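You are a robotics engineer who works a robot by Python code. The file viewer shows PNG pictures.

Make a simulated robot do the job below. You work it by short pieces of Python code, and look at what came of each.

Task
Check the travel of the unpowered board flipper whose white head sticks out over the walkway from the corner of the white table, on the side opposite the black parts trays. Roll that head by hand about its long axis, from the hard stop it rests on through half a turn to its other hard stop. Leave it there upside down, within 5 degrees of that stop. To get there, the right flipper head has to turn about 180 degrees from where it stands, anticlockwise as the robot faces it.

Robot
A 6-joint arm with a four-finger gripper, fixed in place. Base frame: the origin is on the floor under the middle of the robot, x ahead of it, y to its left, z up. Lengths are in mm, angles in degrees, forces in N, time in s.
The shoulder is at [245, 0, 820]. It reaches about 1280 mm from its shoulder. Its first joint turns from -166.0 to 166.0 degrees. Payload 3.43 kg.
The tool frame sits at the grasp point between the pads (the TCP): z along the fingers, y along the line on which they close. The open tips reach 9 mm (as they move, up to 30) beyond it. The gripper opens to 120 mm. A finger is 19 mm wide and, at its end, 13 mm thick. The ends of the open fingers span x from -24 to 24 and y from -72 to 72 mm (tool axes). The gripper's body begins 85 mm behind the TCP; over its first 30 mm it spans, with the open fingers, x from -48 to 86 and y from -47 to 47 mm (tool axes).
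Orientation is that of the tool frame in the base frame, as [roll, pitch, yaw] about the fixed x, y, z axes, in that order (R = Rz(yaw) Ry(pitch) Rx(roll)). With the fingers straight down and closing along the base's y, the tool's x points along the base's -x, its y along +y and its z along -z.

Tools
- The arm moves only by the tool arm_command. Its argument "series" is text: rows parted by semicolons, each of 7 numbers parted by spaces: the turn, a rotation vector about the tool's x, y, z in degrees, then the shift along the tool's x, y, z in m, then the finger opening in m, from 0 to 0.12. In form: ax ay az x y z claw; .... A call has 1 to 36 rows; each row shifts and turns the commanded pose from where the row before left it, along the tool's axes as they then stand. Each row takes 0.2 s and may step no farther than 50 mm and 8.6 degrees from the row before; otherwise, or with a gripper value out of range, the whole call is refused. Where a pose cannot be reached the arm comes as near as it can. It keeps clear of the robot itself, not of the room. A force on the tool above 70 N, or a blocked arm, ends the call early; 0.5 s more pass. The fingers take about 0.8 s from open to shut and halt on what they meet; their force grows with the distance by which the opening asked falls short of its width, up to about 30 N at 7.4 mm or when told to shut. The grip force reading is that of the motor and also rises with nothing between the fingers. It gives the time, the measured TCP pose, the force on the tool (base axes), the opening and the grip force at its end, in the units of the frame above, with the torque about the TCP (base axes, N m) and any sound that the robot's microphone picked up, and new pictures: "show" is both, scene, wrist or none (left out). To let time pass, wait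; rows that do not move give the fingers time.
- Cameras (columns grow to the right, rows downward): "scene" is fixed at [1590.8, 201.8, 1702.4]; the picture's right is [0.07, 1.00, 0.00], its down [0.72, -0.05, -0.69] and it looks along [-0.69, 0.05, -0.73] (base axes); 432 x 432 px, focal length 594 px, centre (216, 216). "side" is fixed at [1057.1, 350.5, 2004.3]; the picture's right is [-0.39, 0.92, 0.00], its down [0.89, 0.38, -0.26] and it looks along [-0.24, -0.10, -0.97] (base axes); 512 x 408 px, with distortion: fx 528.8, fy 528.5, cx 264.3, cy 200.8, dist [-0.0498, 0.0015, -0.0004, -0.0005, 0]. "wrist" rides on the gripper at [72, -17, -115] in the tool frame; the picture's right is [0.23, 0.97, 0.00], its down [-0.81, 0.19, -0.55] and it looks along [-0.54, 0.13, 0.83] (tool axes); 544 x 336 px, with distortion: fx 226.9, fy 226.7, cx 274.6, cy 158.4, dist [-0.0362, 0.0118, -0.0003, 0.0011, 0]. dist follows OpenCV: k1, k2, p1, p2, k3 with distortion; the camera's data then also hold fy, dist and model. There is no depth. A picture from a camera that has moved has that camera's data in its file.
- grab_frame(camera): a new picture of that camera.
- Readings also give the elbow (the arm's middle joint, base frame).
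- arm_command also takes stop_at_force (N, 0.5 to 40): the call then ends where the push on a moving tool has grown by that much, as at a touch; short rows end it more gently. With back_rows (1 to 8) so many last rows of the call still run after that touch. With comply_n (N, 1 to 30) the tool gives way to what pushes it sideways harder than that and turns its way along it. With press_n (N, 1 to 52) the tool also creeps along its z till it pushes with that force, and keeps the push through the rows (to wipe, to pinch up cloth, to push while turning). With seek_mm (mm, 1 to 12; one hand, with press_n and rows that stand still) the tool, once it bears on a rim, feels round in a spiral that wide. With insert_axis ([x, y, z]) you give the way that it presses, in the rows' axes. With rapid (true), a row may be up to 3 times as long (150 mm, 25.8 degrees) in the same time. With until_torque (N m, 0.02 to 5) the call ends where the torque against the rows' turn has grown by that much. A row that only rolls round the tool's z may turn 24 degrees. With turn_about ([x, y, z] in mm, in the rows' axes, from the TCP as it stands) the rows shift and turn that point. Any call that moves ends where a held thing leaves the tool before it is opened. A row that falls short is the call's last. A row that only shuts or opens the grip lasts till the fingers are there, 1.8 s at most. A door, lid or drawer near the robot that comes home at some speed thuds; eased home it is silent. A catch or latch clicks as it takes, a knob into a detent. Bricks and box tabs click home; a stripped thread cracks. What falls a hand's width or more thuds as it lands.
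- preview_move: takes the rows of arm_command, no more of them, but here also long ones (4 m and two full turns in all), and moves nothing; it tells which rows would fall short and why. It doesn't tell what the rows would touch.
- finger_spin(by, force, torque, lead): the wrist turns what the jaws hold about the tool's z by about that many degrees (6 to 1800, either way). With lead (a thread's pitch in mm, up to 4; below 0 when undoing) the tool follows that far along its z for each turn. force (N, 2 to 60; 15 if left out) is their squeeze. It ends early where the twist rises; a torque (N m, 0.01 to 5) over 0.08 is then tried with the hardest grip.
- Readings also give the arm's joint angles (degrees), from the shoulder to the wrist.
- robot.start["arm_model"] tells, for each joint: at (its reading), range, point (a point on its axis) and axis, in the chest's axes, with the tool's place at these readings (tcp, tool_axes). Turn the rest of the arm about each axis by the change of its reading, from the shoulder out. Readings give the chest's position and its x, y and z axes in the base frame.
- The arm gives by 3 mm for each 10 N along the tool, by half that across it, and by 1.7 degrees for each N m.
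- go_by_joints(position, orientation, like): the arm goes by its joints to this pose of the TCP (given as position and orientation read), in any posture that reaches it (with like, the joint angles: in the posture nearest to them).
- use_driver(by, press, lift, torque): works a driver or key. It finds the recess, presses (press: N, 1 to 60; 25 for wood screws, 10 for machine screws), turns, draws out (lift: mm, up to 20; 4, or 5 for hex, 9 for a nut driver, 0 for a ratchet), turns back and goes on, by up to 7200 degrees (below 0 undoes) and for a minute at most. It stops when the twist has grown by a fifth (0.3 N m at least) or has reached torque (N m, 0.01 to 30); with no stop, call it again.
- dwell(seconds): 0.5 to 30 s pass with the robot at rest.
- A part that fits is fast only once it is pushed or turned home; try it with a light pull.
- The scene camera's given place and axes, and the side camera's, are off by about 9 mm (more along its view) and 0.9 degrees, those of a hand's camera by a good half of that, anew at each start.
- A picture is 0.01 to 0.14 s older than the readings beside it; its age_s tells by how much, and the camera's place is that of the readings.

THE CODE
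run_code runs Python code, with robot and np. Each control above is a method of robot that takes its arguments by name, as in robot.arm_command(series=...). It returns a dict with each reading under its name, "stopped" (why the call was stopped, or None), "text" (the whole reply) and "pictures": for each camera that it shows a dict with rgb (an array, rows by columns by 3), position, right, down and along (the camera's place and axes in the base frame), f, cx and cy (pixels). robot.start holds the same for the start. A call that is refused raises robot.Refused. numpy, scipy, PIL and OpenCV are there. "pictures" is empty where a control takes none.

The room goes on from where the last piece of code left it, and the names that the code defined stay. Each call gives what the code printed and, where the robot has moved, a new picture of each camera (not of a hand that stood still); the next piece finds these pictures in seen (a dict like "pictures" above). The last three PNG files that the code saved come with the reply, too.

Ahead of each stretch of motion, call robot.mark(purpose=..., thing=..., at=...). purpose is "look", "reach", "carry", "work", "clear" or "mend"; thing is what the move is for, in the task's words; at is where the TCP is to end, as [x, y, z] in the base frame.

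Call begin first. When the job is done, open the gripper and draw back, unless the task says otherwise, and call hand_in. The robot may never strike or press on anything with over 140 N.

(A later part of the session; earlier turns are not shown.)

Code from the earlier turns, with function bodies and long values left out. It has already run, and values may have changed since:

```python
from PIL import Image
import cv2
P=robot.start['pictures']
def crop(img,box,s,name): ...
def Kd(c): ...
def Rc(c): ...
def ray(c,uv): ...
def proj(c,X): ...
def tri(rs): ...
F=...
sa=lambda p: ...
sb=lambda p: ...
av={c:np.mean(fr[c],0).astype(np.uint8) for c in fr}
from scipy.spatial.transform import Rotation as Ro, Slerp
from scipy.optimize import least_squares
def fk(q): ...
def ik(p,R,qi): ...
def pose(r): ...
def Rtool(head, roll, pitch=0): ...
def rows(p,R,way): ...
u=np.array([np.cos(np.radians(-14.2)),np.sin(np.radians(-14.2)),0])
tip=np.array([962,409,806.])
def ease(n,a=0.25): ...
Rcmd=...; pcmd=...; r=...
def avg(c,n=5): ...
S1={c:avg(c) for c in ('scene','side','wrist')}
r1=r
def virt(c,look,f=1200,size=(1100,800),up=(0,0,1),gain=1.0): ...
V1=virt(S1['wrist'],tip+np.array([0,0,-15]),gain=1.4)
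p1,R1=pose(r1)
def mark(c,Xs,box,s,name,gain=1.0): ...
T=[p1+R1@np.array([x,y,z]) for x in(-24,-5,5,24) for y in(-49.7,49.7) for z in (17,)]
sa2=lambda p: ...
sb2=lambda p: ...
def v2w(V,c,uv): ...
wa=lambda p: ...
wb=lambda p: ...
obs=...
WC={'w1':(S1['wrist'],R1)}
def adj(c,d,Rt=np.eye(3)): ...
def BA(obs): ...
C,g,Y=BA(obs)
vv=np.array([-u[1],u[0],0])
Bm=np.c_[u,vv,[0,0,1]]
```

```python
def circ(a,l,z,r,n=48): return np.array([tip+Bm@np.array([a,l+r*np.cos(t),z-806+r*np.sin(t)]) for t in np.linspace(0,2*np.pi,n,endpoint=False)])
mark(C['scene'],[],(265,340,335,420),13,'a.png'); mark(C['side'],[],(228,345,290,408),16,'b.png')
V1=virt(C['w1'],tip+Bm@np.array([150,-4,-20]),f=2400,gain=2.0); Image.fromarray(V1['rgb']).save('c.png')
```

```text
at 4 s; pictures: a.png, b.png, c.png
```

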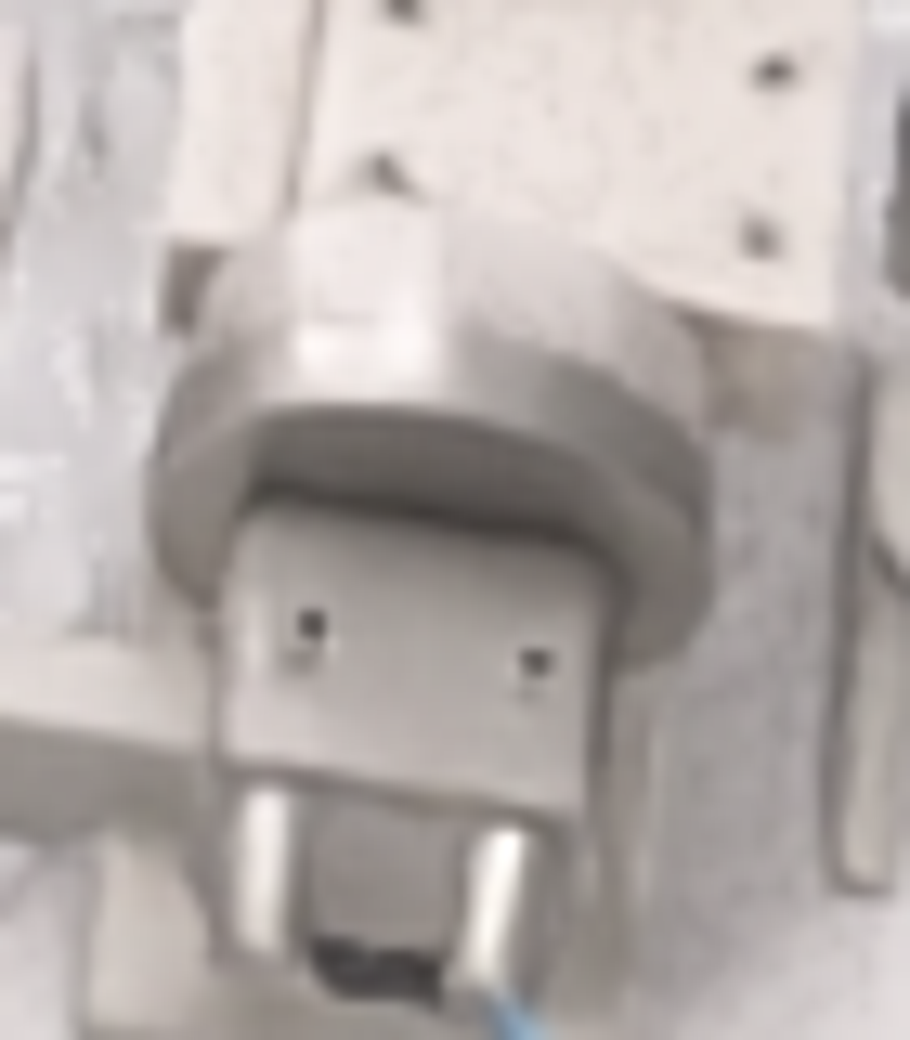

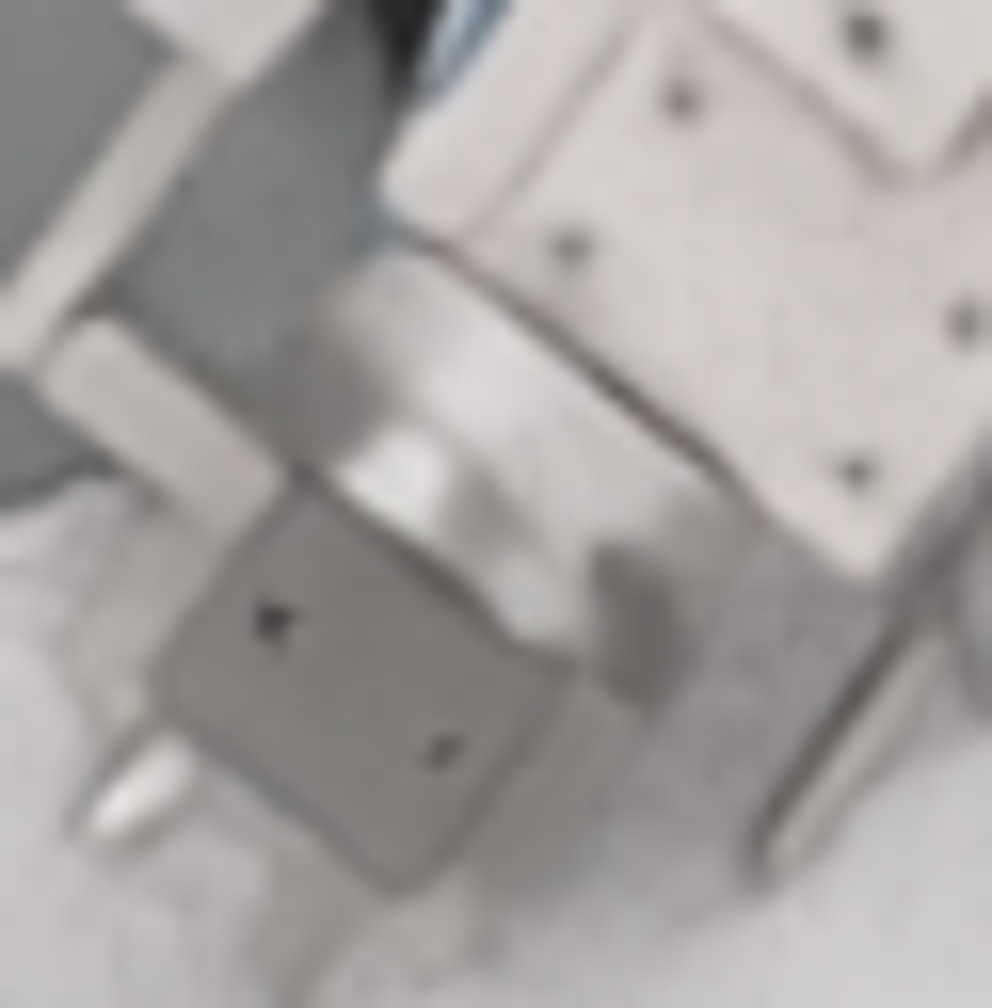

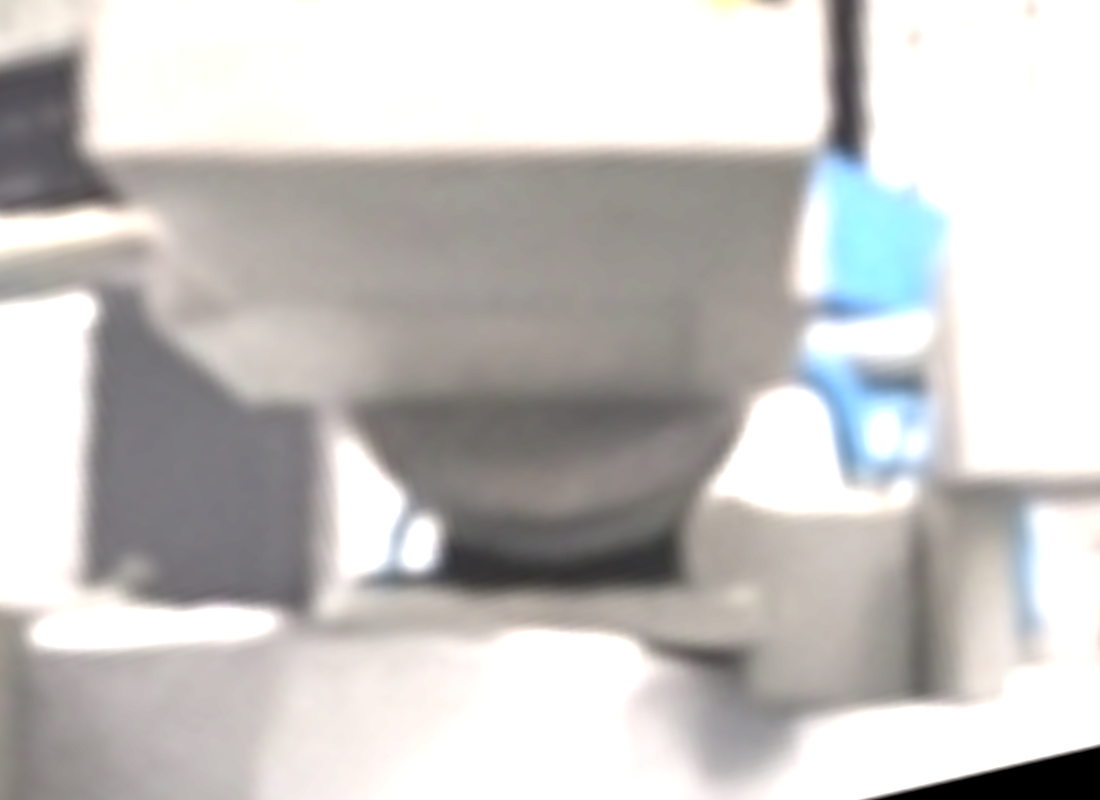

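```python
rs=[ray(C['scene'],(265+a/13-.5,340+b/13-.5)) for a,b in [(147,520),(165,470),(250,418),(350,403),(450,410),(560,445),(650,500),(708,590),(680,650),(630,668),(175,590),(210,613)]]
rs+=[ray(V1,p) for p in [(440,522),(490,552),(550,563),(620,553),(680,525)]]
rside=[ray(C['side'],(228+a/16-.5,345+b/16-.5)) for a,b in [(335,490),(420,548),(500,625)]]
def f(x):
    res=[]
    for o,v in rs:
        o=Bm.T@(o-tip); v=Bm.T@v; q=o+v*(x[0]-o[0])/v[0]; res.append(np.hypot(q[1]-x[1],q[2]+806-x[2])-x[3])
    cc=circ(*x,n=720)
    for o,v in rside: res.append(np.min(np.linalg.norm(np.cross(cc[:360]-o,v),axis=1)))
    return res
so=least_squares(f,[175,-4,797,35]); print(so.x,so.fun)
cc=circ(*so.x); mark(C['scene'],cc,(265,340,335,420),13,'a.png'); mark(C['side'],cc,(228,345,290,408),16,'b.png')
def hit(c,uv,a):
    o,v=ray(c,uv); o=Bm.T@(o-tip); v=Bm.T@v; return o+v*(a-o[0])/v[0]+[0,0,806]
for uv,a in (((90,158),-8),((822,152),-8),((240,403),142),((790,395),142),((550,515),143),((345,410),143),((745,405),143)): print(uv,hit(V1,uv,a))
```

```text
[174.9  -4.6 798.8  35.7] [-0.7 -0.7  0.2  0.8  0.9 -0.4 -1.3 -0.1  1.2 -0.2  0.7 -0.1 -0.6  0.2
  0.2 -0.  -0.1  0.1  1.   0.6]
(90, 158) [ -8.   30.6 784.6]
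(822, 152) [ -8.  -34.3 784.5]
(240, 403) [142.   42.5 784.6]
(790, 395) [142.  -40.3 785.4]
(550, 515) [143.   -4.3 767.6]
(345, 410) [143.   26.7 783.6]
(745, 405) [143.  -33.6 784. ]
at 4 s; pictures: a.png, b.png
```

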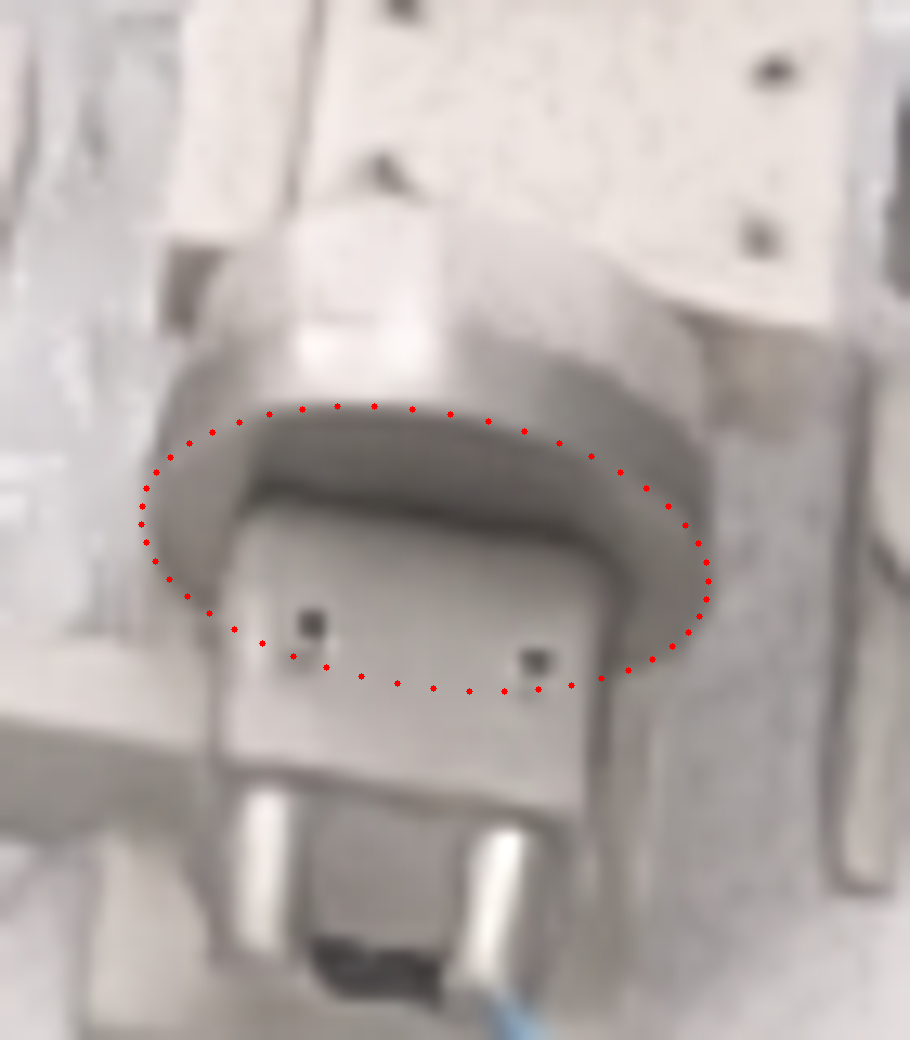

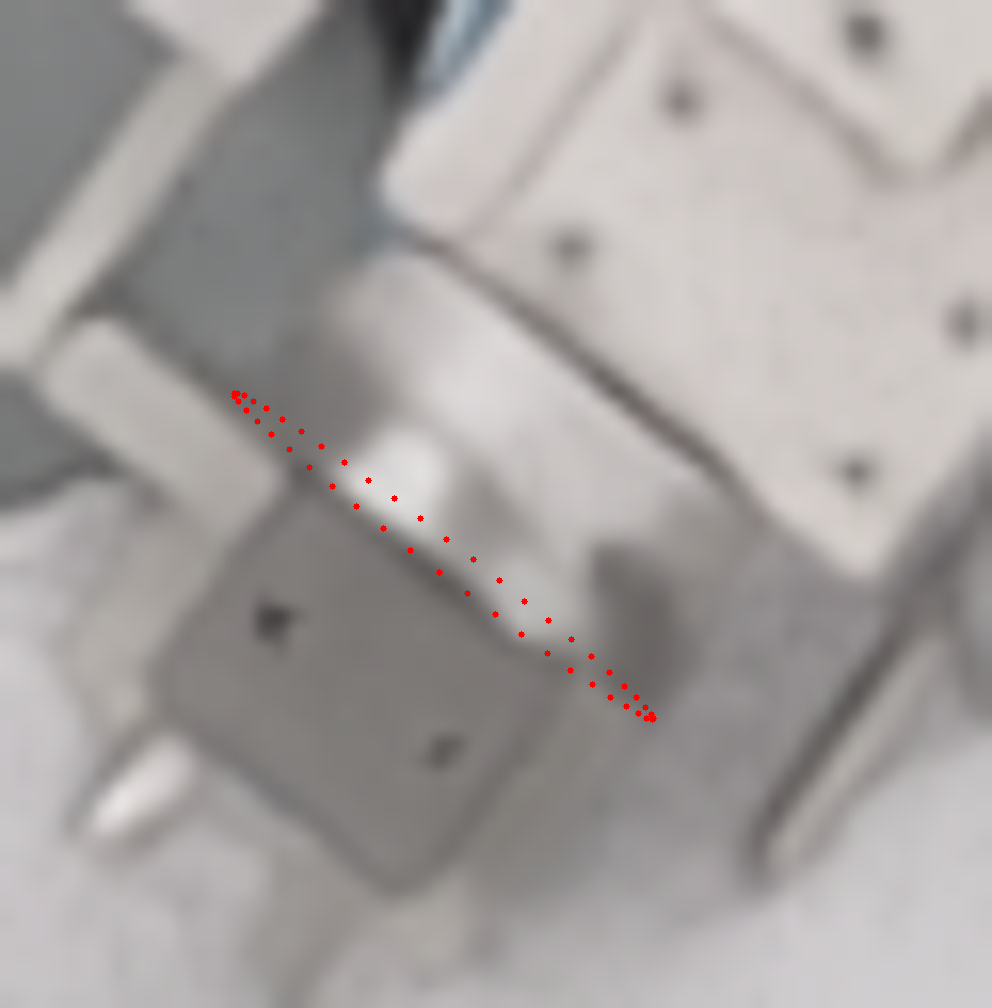

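```python
W=lambda a,l,z: tip+Bm@np.array([a,l,z-806.])
pg=W(9,-1.8,805)
way=[(pcmd+(pg-pcmd)*s,Rcmd,0.1-0.016*s) for s in ease(7,0.4)]
robot.mark(purpose='reach',thing='flipper head',at=pg.tolist())
r=robot.arm_command(series=rows(pcmd,Rcmd,way)); print(r['text']); pcmd=pg
r2=r; p2,R2=pose(r2); print(Bm.T@(p2-tip))
S2={c:avg(c) for c in ('scene','side','wrist')}
mark(S2['wrist'],[],(110,0,450,280),3,'c.png',1.6)
mark(S2['scene'],[],(250,230,370,360),7,'a.png'); mark(S2['side'],[],(240,250,360,370),8,'b.png')
```

```text
t: 5.8
position: [968.8, 406.0, 805.5]
orientation: [30.6, 89.8, 16.3]
wrist_force: [0.2, 1.2, 0.3]
wrist_torque: [-0.04, 0.04, -0.02]
gripper_width: 85.1
gripper_force: 0.1
joint angles: [-44.3, 42.4, 0.0, 148.4, -91.0, 58.6, 90.8]
elbow: [486.0, 236.5, 1187.2]
joints allow a turn about the tool's z of: [80.0, -260.0]
chest position: [256.4, 0.6, 820.9]
chest axes: [[0.9999, 0.0, -0.0134], [0.0, 1.0, -0.0001], [0.0134, 0.0001, 0.9999]]
[ 7.3 -1.2 -0.5]
at 6 s; pictures: scene, wrist, side, c.png, a.png, b.png
```

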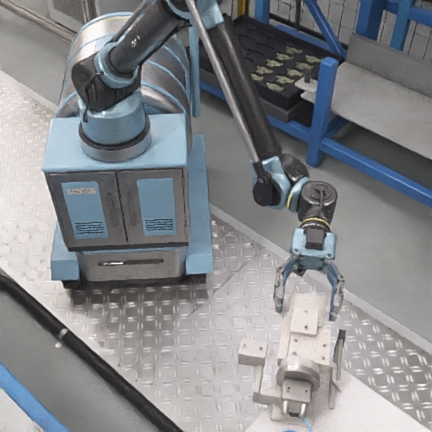

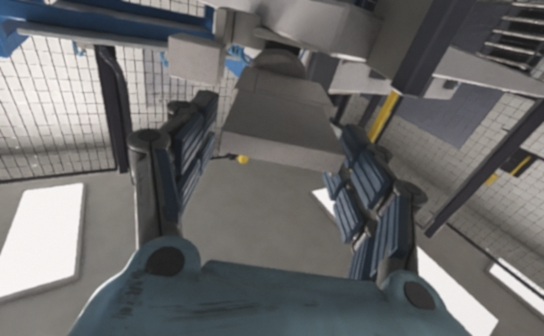

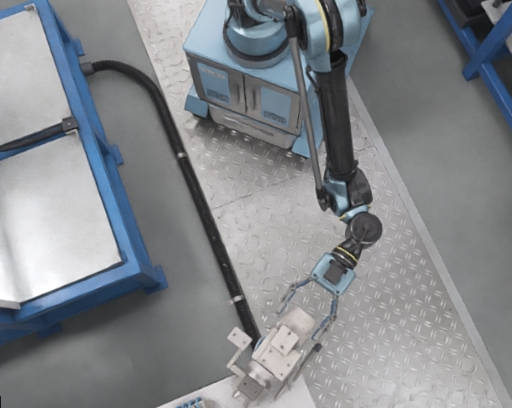

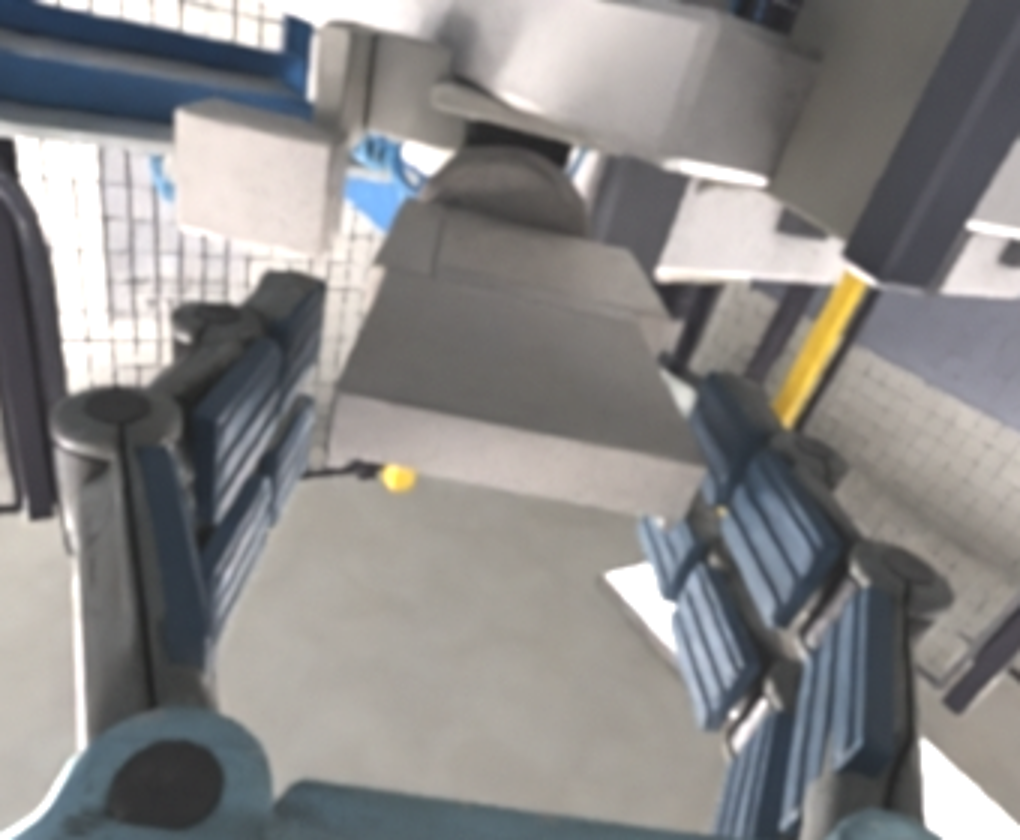

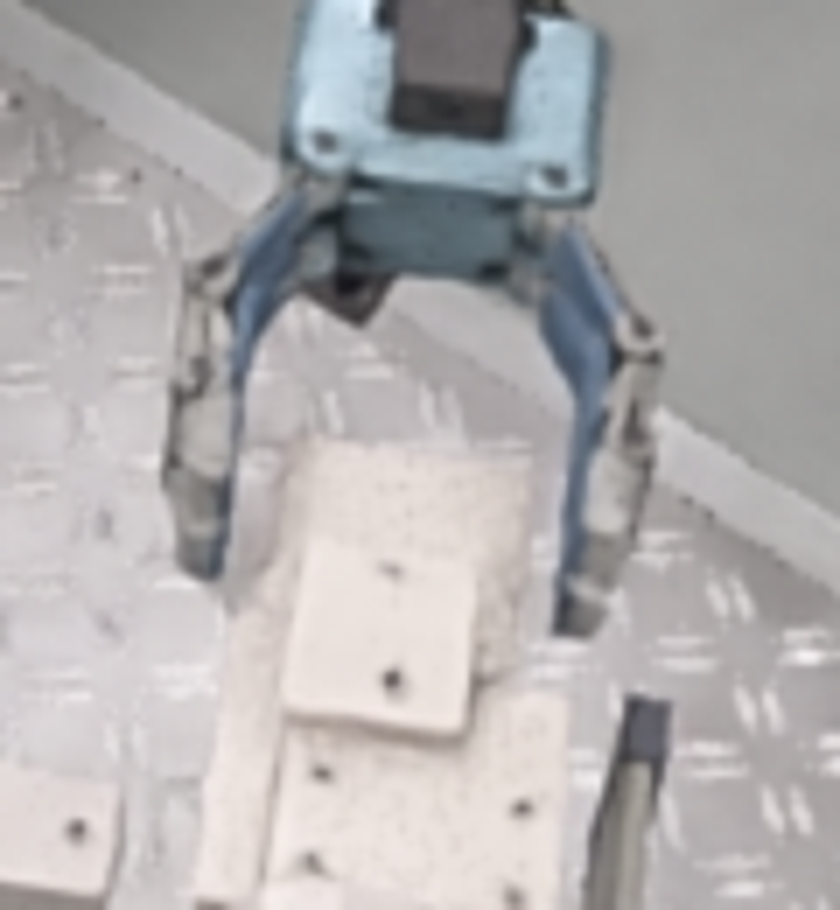

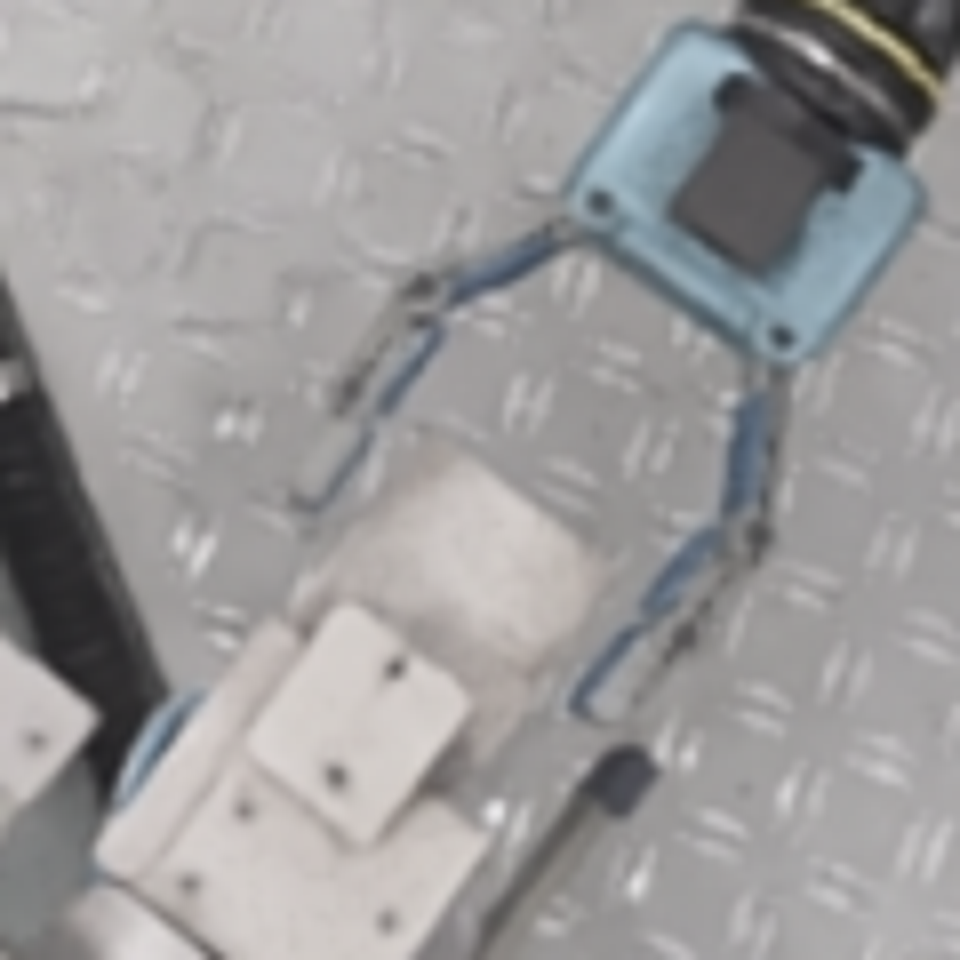

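```python
WC['w2']=(S2['wrist'],R2)
wc=lambda p:(110+p[0]/3-.5,p[1]/3-.5)
obs2=obs+[('w2','botM',wc((340,394)),.5),('w2','botP',wc((706,465)),.5),('w1','botM',v2w(V1,C['w1'],(822,152)),.5),('w1','botP',v2w(V1,C['w1'],(90,158)),.5),
('w2','backP',wc((626,248)),.7),('w1','backP',v2w(V1,C['w1'],(240,403)),.7),('w2','tipL',wc((333,452)),1),('w2','tipR',wc((680,520)),1),('w2','blkO',wc((178,229)),.7),('w2','blkI',wc((322,257)),.7)]
C2,g2,Y2=BA(obs2)
for k in Y2: print(k,Bm.T@(Y2[k]-tip)+[0,0,806],R2.T@(Y2[k]-p2))
V2=virt(C2['w2'],W(150,-4,786),f=1700,gain=1.9); Image.fromarray(V2['rgb']).save('c.png')
mark(C2['w2'],np.r_[circ(174.9,-4.6,798.8,35.7),circ(143,-4.6,798.8,33)],(220,20,340,120),8,'a.png',1.9)
```

```text
cost 31.870725963316893 68 [ -0.4   3.5  -1.6  -0.2  -0.4   0.5  -0.5  -0.1   6.4   0.1   0.1  -0.5
   4.   -4.1   0.4  -0.7   0.   -0.3 -16.5  31.3 -92.6  23.9  50.9]
Lnear [142.1 -38.6 806.8] [ -1.  -37.2 134.8]
b1 [108.7 -13.5 816.6] [-10.8 -12.  101.4]
b2 [133.6 -13.4 817.4] [-11.6 -11.9 126.3]
b3 [109.1  35.3 815.1] [ -9.2  36.7 101.7]
b4 [133.8  34.9 816.6] [-10.6  36.4 126.4]
backP [160.7  48.  787.9] [ 18.1  49.5 153.2]
blkI [112.  -59.2 802.9] [  2.9 -57.8 104.8]
blkO [ 114.5 -105.   804.3] [   1.3 -103.6  107.3]
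bodyRfar [ 73.4  44.7 813.8] [-8.  46.1 66. ]
bodyRnear [143.9  45.3 814.8] [ -8.8  46.8 136.5]
botM [ -7.4 -33.2 784.4] [ 21.  -32.  -14.7]
botP [ -4.7  32.1 785.2] [ 20.4  33.3 -12.2]
h1 [196.6 -15.7 810.7] [ -4.7 -14.1 189.3]
h2 [196.   12.2 811.8] [ -5.7  13.8 188.6]
l1 [128.8 -98.6 805.3] [  0.4 -97.1 121.6]
l2 [128.6 -70.2 805. ] [  0.7 -68.8 121.3]
tipL [ -4.8 -33.5 797.7] [  7.7 -32.2 -12.1]
tipR [ -5.5  32.  798. ] [  7.5  33.2 -12.9]
top1 [ 54.4  -2.5 828.2] [-22.6  -1.1  47.1]
top2 [ 87.2   1.  828.1] [-22.3   2.4  79.9]
topNL [ 94.1 -23.6 819. ] [-13.3 -22.2  86.9]
topNR [ 97.1  18.7 826. ] [-20.2  20.2  89.8]
tpM [ 47.8 -24.1 826.6] [-21.  -22.8  40.6]
tpP [ 47.9  18.2 827.3] [-21.7  19.5  40.6]
at 6 s; pictures: c.png, a.png
```

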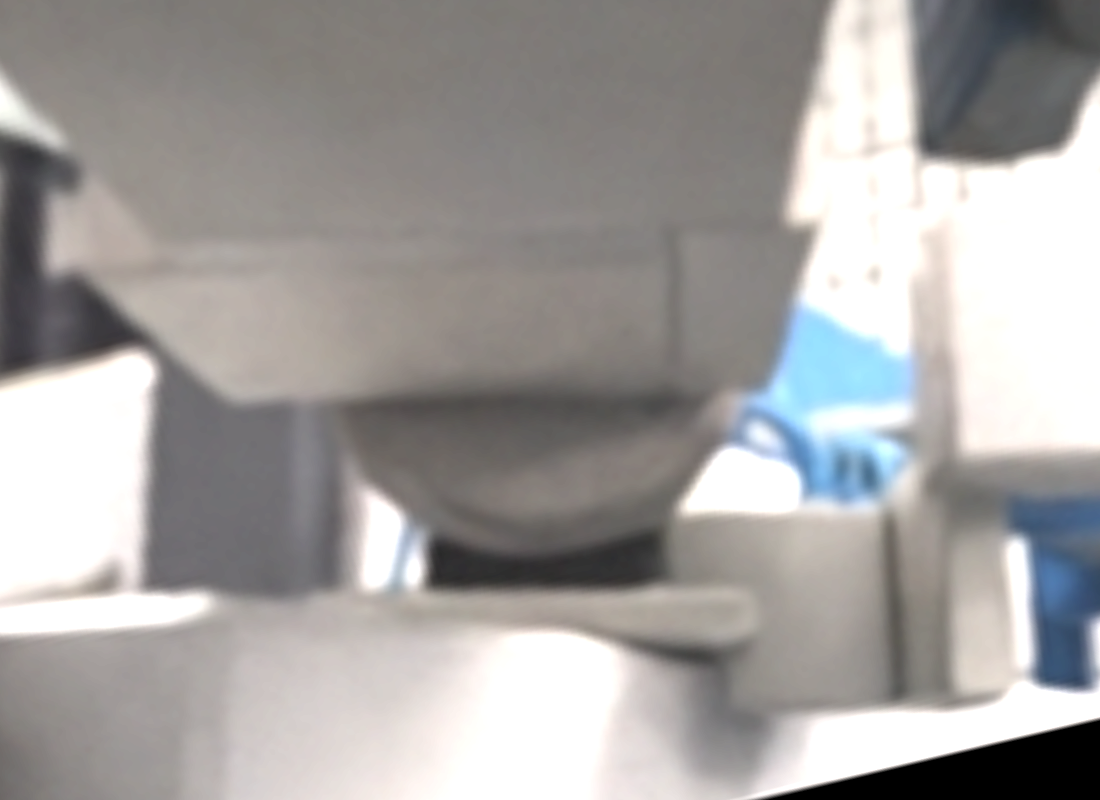

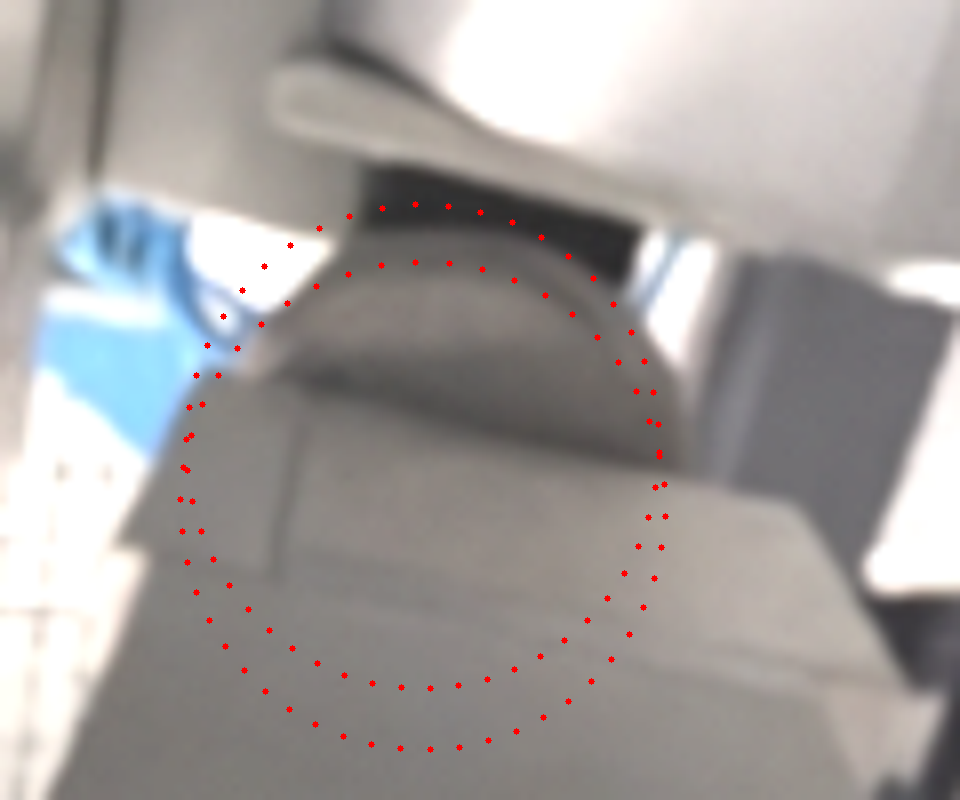

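```python
robot.mark(purpose='reach',thing='flipper head',at=pcmd.tolist())
r=robot.arm_command(series='0 0 0 0 0 0 0.05'); print(r['text'])
def rep(r):
    p,R=pose(r); e=Ro.from_matrix(Rtool(-14.2,0).T@R).as_euler('zyx',degrees=True)
    print('pos',Bm.T@(p-tip)+[0,0,806],'roll,tilts',e,'F(a,l,z)',Bm.T@np.array(r['wrist_force']),'Ftool',R.T@np.array(r['wrist_force']),'T(a,l,z)',np.round(Bm.T@np.array(r['wrist_torque']),2).tolist(),'w',r['gripper_width'],r['gripper_force'],r['stopped'])
rep(r); r3=r
mark(r['pictures']['wrist'],[],(110,0,450,280),3,'c.png',1.6)
```

```text
t: 6.3
position: [968.7, 406.2, 805.4]
orientation: [39.4, 89.9, 25.2]
wrist_force: [1.0, 1.4, -0.1]
mean force: [-0.07, 0.1, 0.08]
wrist_torque: [0.0, 0.07, -0.96]
gripper_width: 68.1
gripper_force: 29.9
joint angles: [-44.3, 42.4, 0.0, 148.4, -91.0, 58.5, 90.8]
elbow: [486.0, 236.5, 1187.2]
joints allow a turn about the tool's z of: [80.0, -260.0]
chest position: [256.5, 0.6, 820.9]
chest axes: [[0.9999, 0.0, -0.0134], [0.0, 1.0, -0.0001], [0.0134, 0.0001, 0.9999]]
pos [  7.2  -1.1 805.4] roll,tilts [ 0.1 -0.1  0. ] F(a,l,z) [ 0.6  1.6 -0.1] Ftool [0.1 1.6 0.6] T(a,l,z) [-0.02, 0.07, -0.96] w 68.1 29.9 None
Traceback (most recent call last):
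  File "code12", line 8, in <module>
    mark(r['pictures']['wrist'],[],(110,0,450,280),3,'c.png',1.6)
         ~~~~~~~~~~~~~^^^^^^^^^
KeyError: 'wrist'
at 6 s; pictures: scene, wrist, side
```

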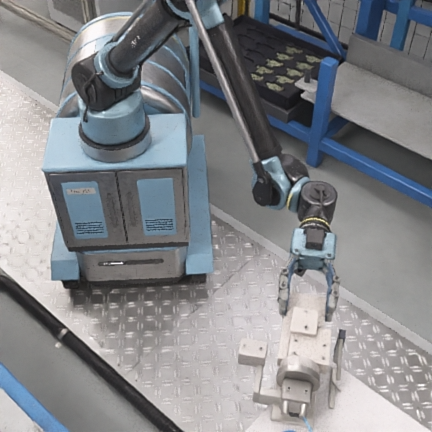

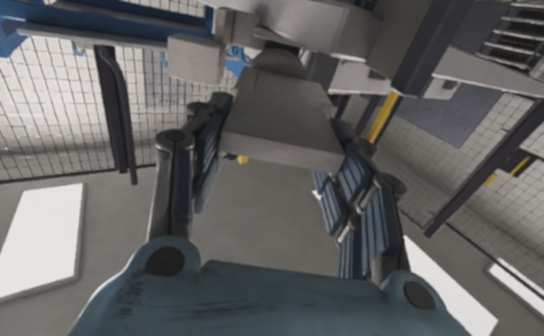

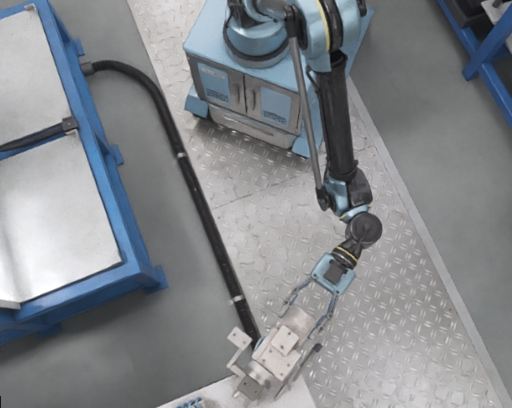

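```python
r=robot.dwell(seconds=0.5); rep(r); r3=r
S3={c:avg(c) for c in ('scene','side','wrist')}
mark(S3['wrist'],[],(110,0,450,280),3,'c.png',1.8); mark(S3['side'],[],(240,250,360,370),8,'b.png')
```

```text
pos [  7.3  -1.  805.4] roll,tilts [-0.  0. -0.] F(a,l,z) [-1.1  2.1  0.8] Ftool [-0.8  2.1 -1.1] T(a,l,z) [-0.09, 0.09, -1.11] w 68.1 29.6 None
at 7 s; pictures: scene, wrist, side, c.png, b.png
```

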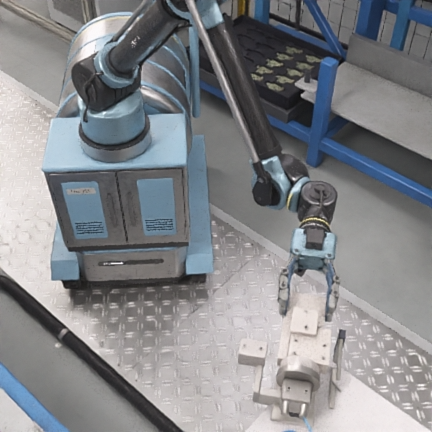

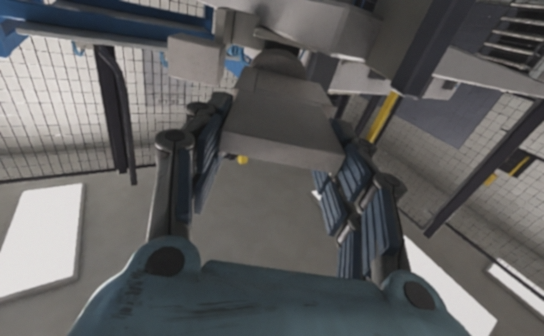

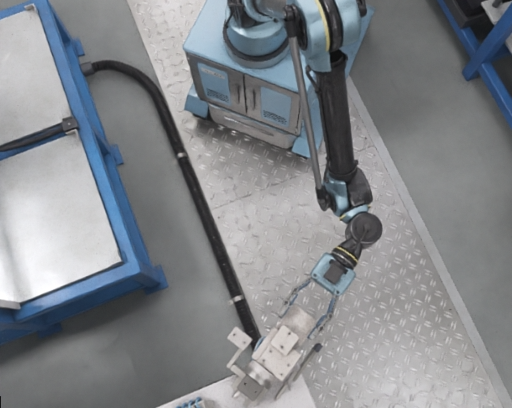

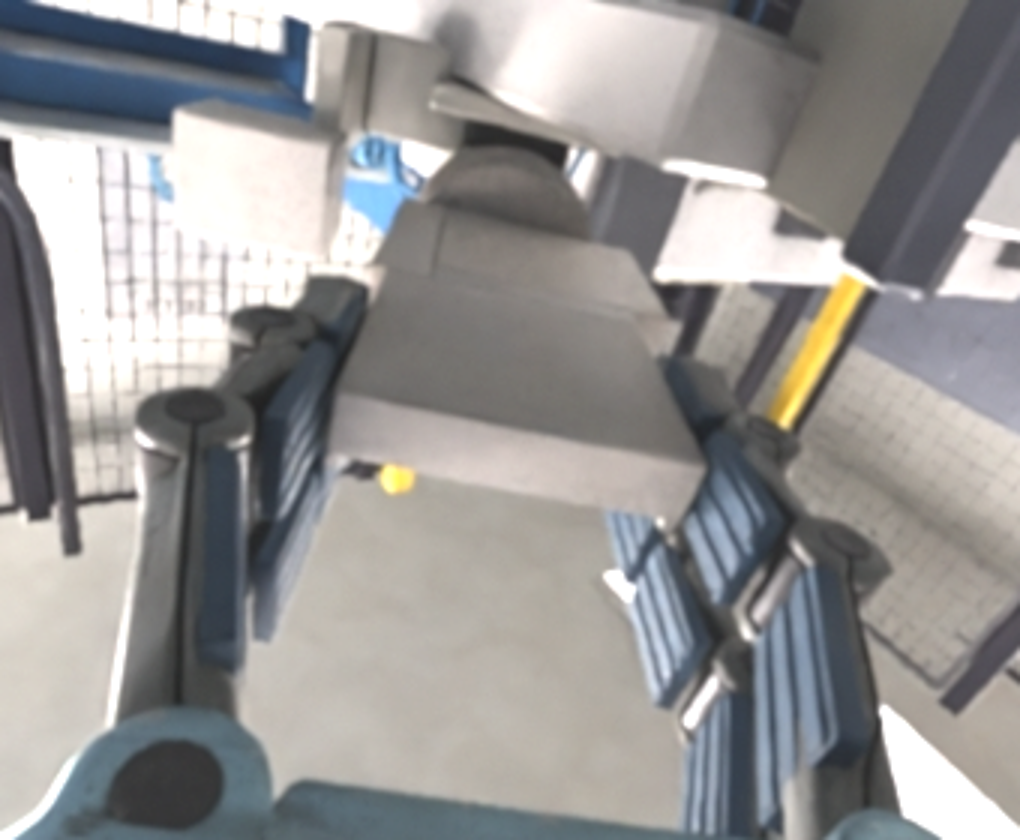

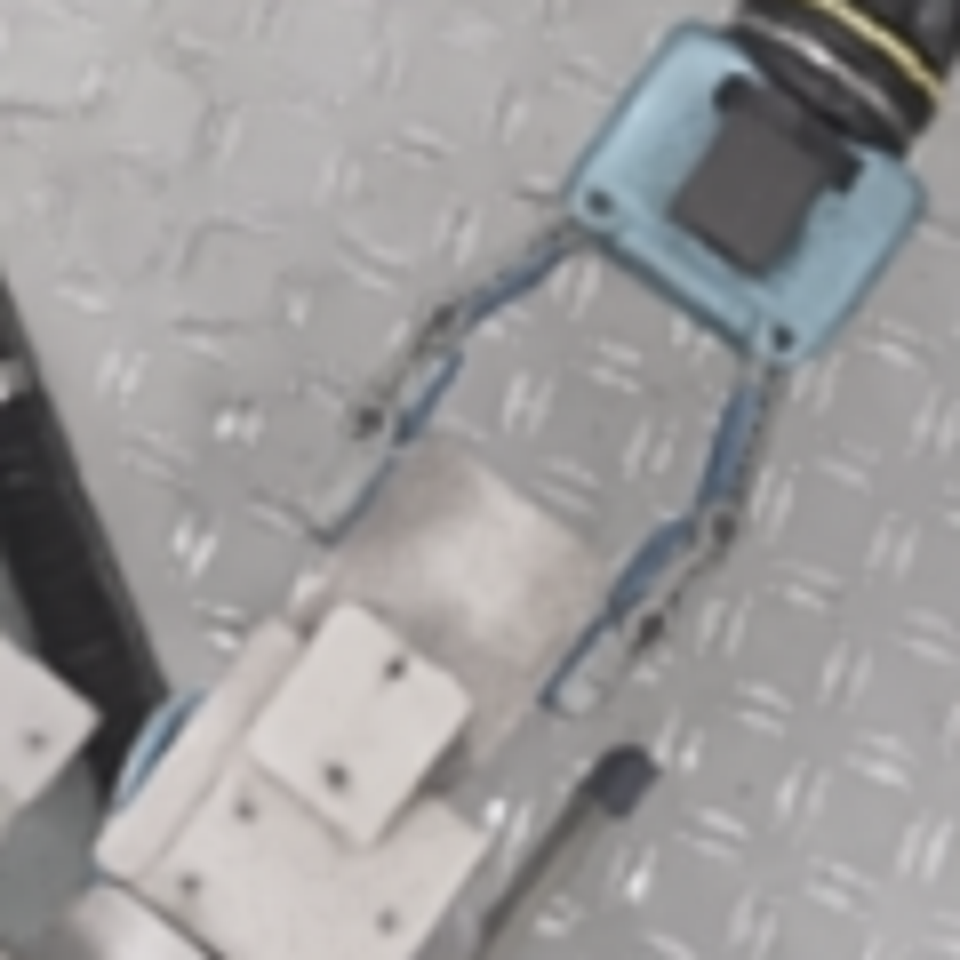

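```python
def hz(c,uv,z):
    o,v=ray(c,uv); return Bm.T@(o+v*(z-o[2])/v[2]-tip)
for cam in (C2['w2'],S2['wrist']):
  for a,b in [((340,394),(385,272)),((706,465),(637,322)),((433,268),(441,208)),((668,322),(626,248)),((376,264),(408,201)),((340,394),(706,465))]:
    A,Bq=hz(cam,wc(a),785),hz(cam,wc(b),785); d=Bq-A; print(A,Bq,round(np.degrees(np.arctan2(d[1],d[0])),1))
  print()
# top view from the side camera
aa,ll=np.meshgrid(np.arange(-110,230,0.33),np.arange(110,-120,-0.33))
for nm,img in (('a.png',av['side']),('b.png',S3['side']['rgb'])):
    Q=tip+np.stack([aa,ll,np.zeros_like(aa)],-1).reshape(-1,3)@Bm.T
    m=proj(C2['side'],Q).reshape(*aa.shape,2).astype(np.float32); im=cv2.remap(img,m[...,0],m[...,1],cv2.INTER_CUBIC)
    for l in (-35,-2,33): im[int((110-l)/.33),::6]=(255,0,0)
    Image.fromarray(im).save(nm)
```

```text
[ -6.4 -33.1 -21. ] [ 58.7 -33.9 -21. ] -0.7
[ -5.1  31.9 -21. ] [ 64.8  32.4 -21. ] 0.4
[ 70.3 -22.8 -21. ] [137.6 -24.6 -21. ] -1.6
[ 71.   42.6 -21. ] [145.7  43.9 -21. ] 1.0
[ 63.1 -36.7 -21. ] [136.3 -36.  -21. ] 0.6
[ -6.4 -33.1 -21. ] [ -5.1  31.9 -21. ] 88.9

[-14.2 -29.5 -21. ] [ 46. -31. -21.] -1.4
[-12.9  30.5 -21. ] [ 51.5  30.1 -21. ] -0.3
[ 56.7 -20.8 -21. ] [119.1 -23.2 -21. ] -2.3
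[ 57.2  39.4 -21. ] [125.9  39.7 -21. ] 0.2
[ 50.2 -33.6 -21. ] [117.9 -33.7 -21. ] -0.1
[-14.2 -29.5 -21. ] [-12.9  30.5 -21. ] 88.7
at 7 s; pictures: a.png, b.png
```

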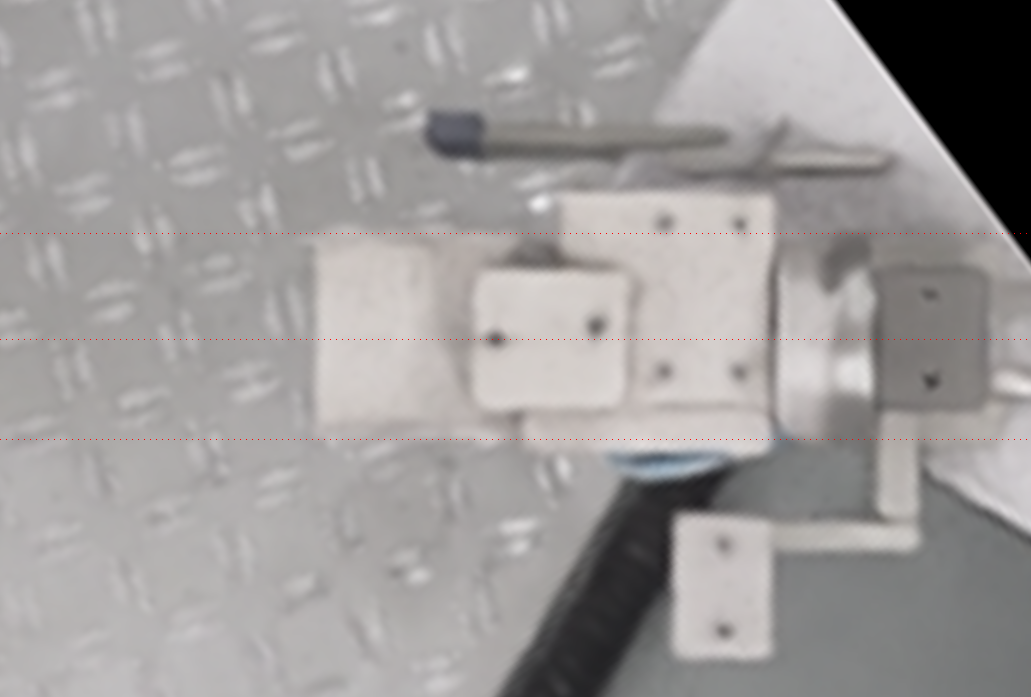

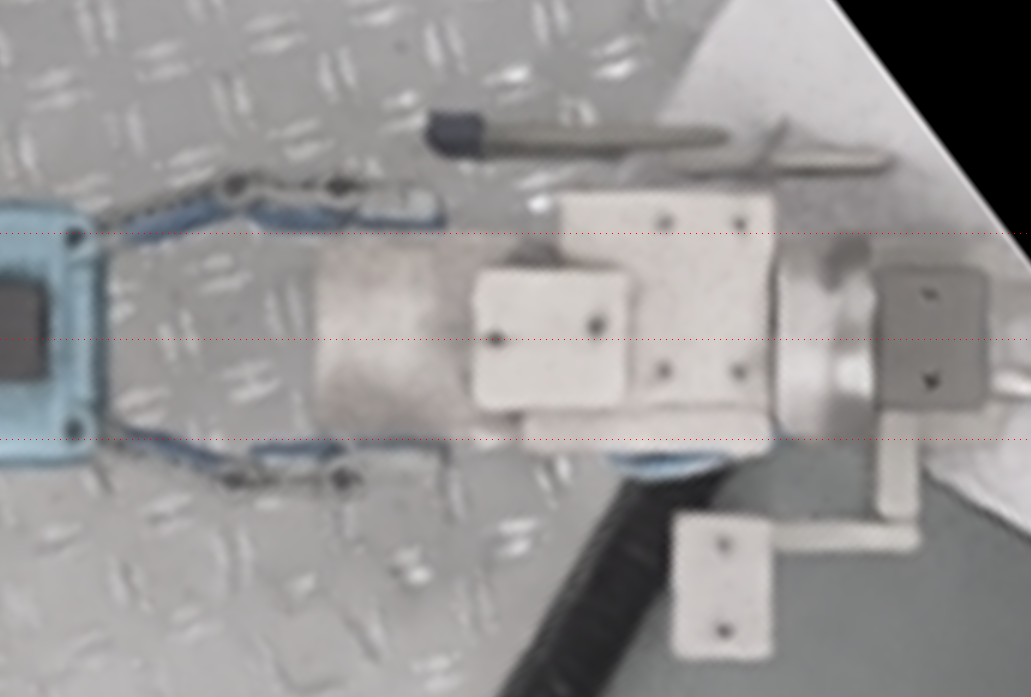

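```python
piv=np.array([5.5,-0.7,0]); AX=pcmd+Rcmd@piv
robot.mark(purpose='work',thing='flipper head',at=(AX-Rtool(-14.2,-180)@piv).tolist())
st=[3,6,8,8,8,8,8,7,4]
r=robot.arm_command(series='; '.join('0 0 %.2f 0 0 0 0.05'%-a for a in st),turn_about=piv.tolist(),until_torque=1.2,show='wrist'); print(r['text']); rep(r)
mark(r['pictures']['wrist'],[],(110,0,450,280),3,'c.png',1.5)
```

```text
t: 8.4
position: [970.1, 409.4, 804.8]
orientation: [-88.7, 63.4, -103.1]
wrist_force: [1.8, 1.5, -0.1]
wrist_torque: [-0.06, 0.07, 0.15]
gripper_width: 68.1
gripper_force: 30.3
joint angles: [-44.5, 42.9, 0.0, 148.5, -91.6, 58.8, 64.4]
elbow: [487.5, 237.7, 1185.6]
joints allow a turn about the tool's z of: [100.0, -230.0]
chest position: [256.4, 0.6, 820.9]
chest axes: [[0.9999, 0.0, -0.0134], [0.0, 1.0, -0.0001], [0.0134, 0.0001, 0.9999]]
stops so far: 1, the hardest at 97 N
stopped in row 6: the force on the tool passed its limit at 97 N (the readings are from after the stop); the commanded pose is now the measured one
pos [  7.8   2.4 804.8] roll,tilts [-26.6  -0.6   0.1] F(a,l,z) [ 1.4  1.9 -0.1] Ftool [-0.7  1.7  1.4] T(a,l,z) [-0.08, 0.05, 0.15] w 68.1 30.3 stopped in row 6: the force on the tool passed its limit at 97 N (the readings are from after the stop); the commanded pose is now the measured one
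at 8 s; hardest force stop 97 N; pictures: scene, wrist, side, c.png
```

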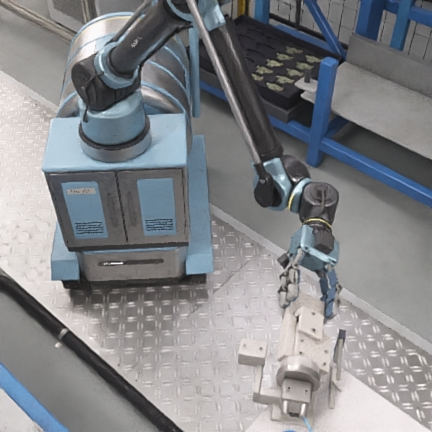

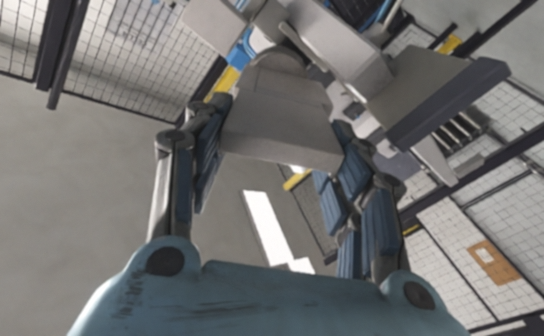

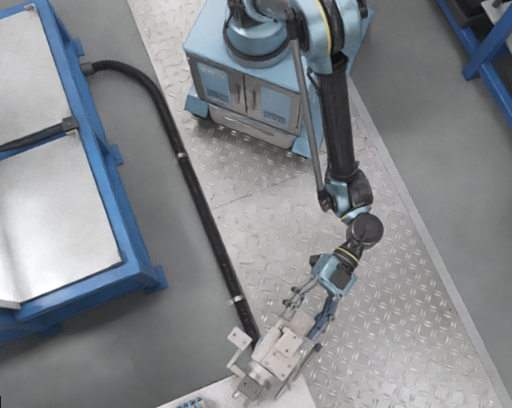

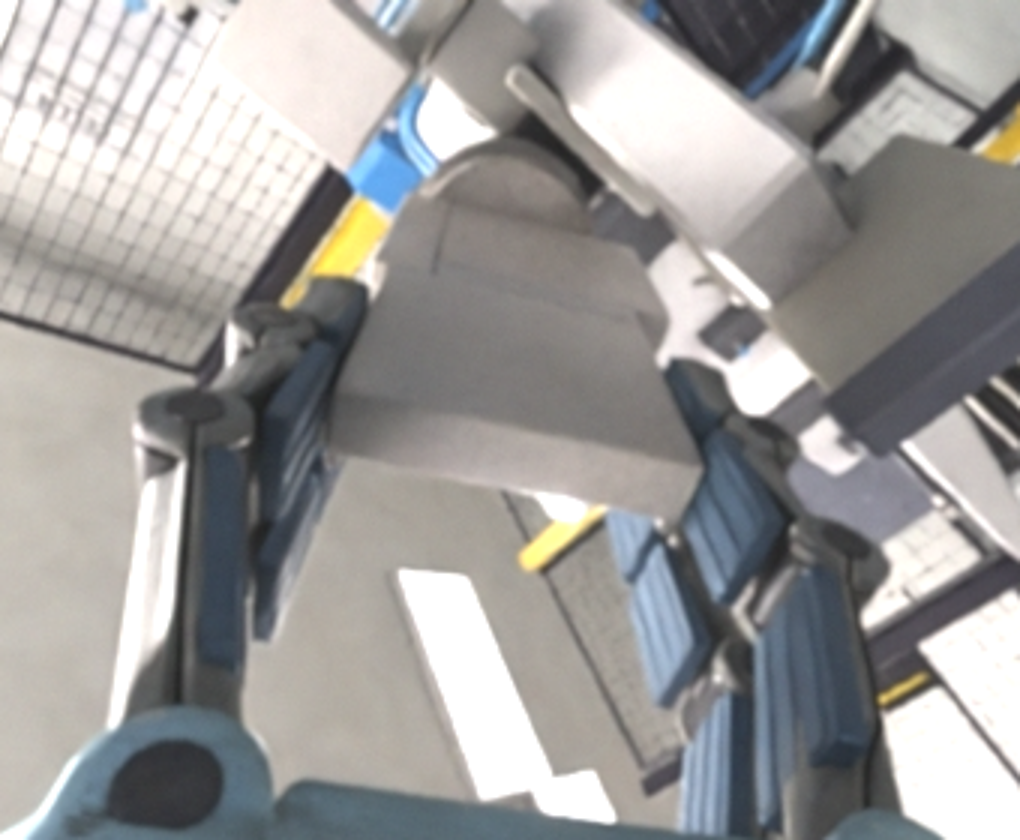

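```python
r4=r; p4,R4=pose(r4)
S4={c:avg(c) for c in ('scene','side','wrist')}
mark(S4['wrist'],[],(290,30,530,220),5,'c.png',1.6); mark(S4['side'],[],(240,250,370,390),7,'b.png'); mark(S4['scene'],[],(240,230,370,400),6,'a.png')
```

```text
at 8 s; pictures: c.png, b.png, a.png
```

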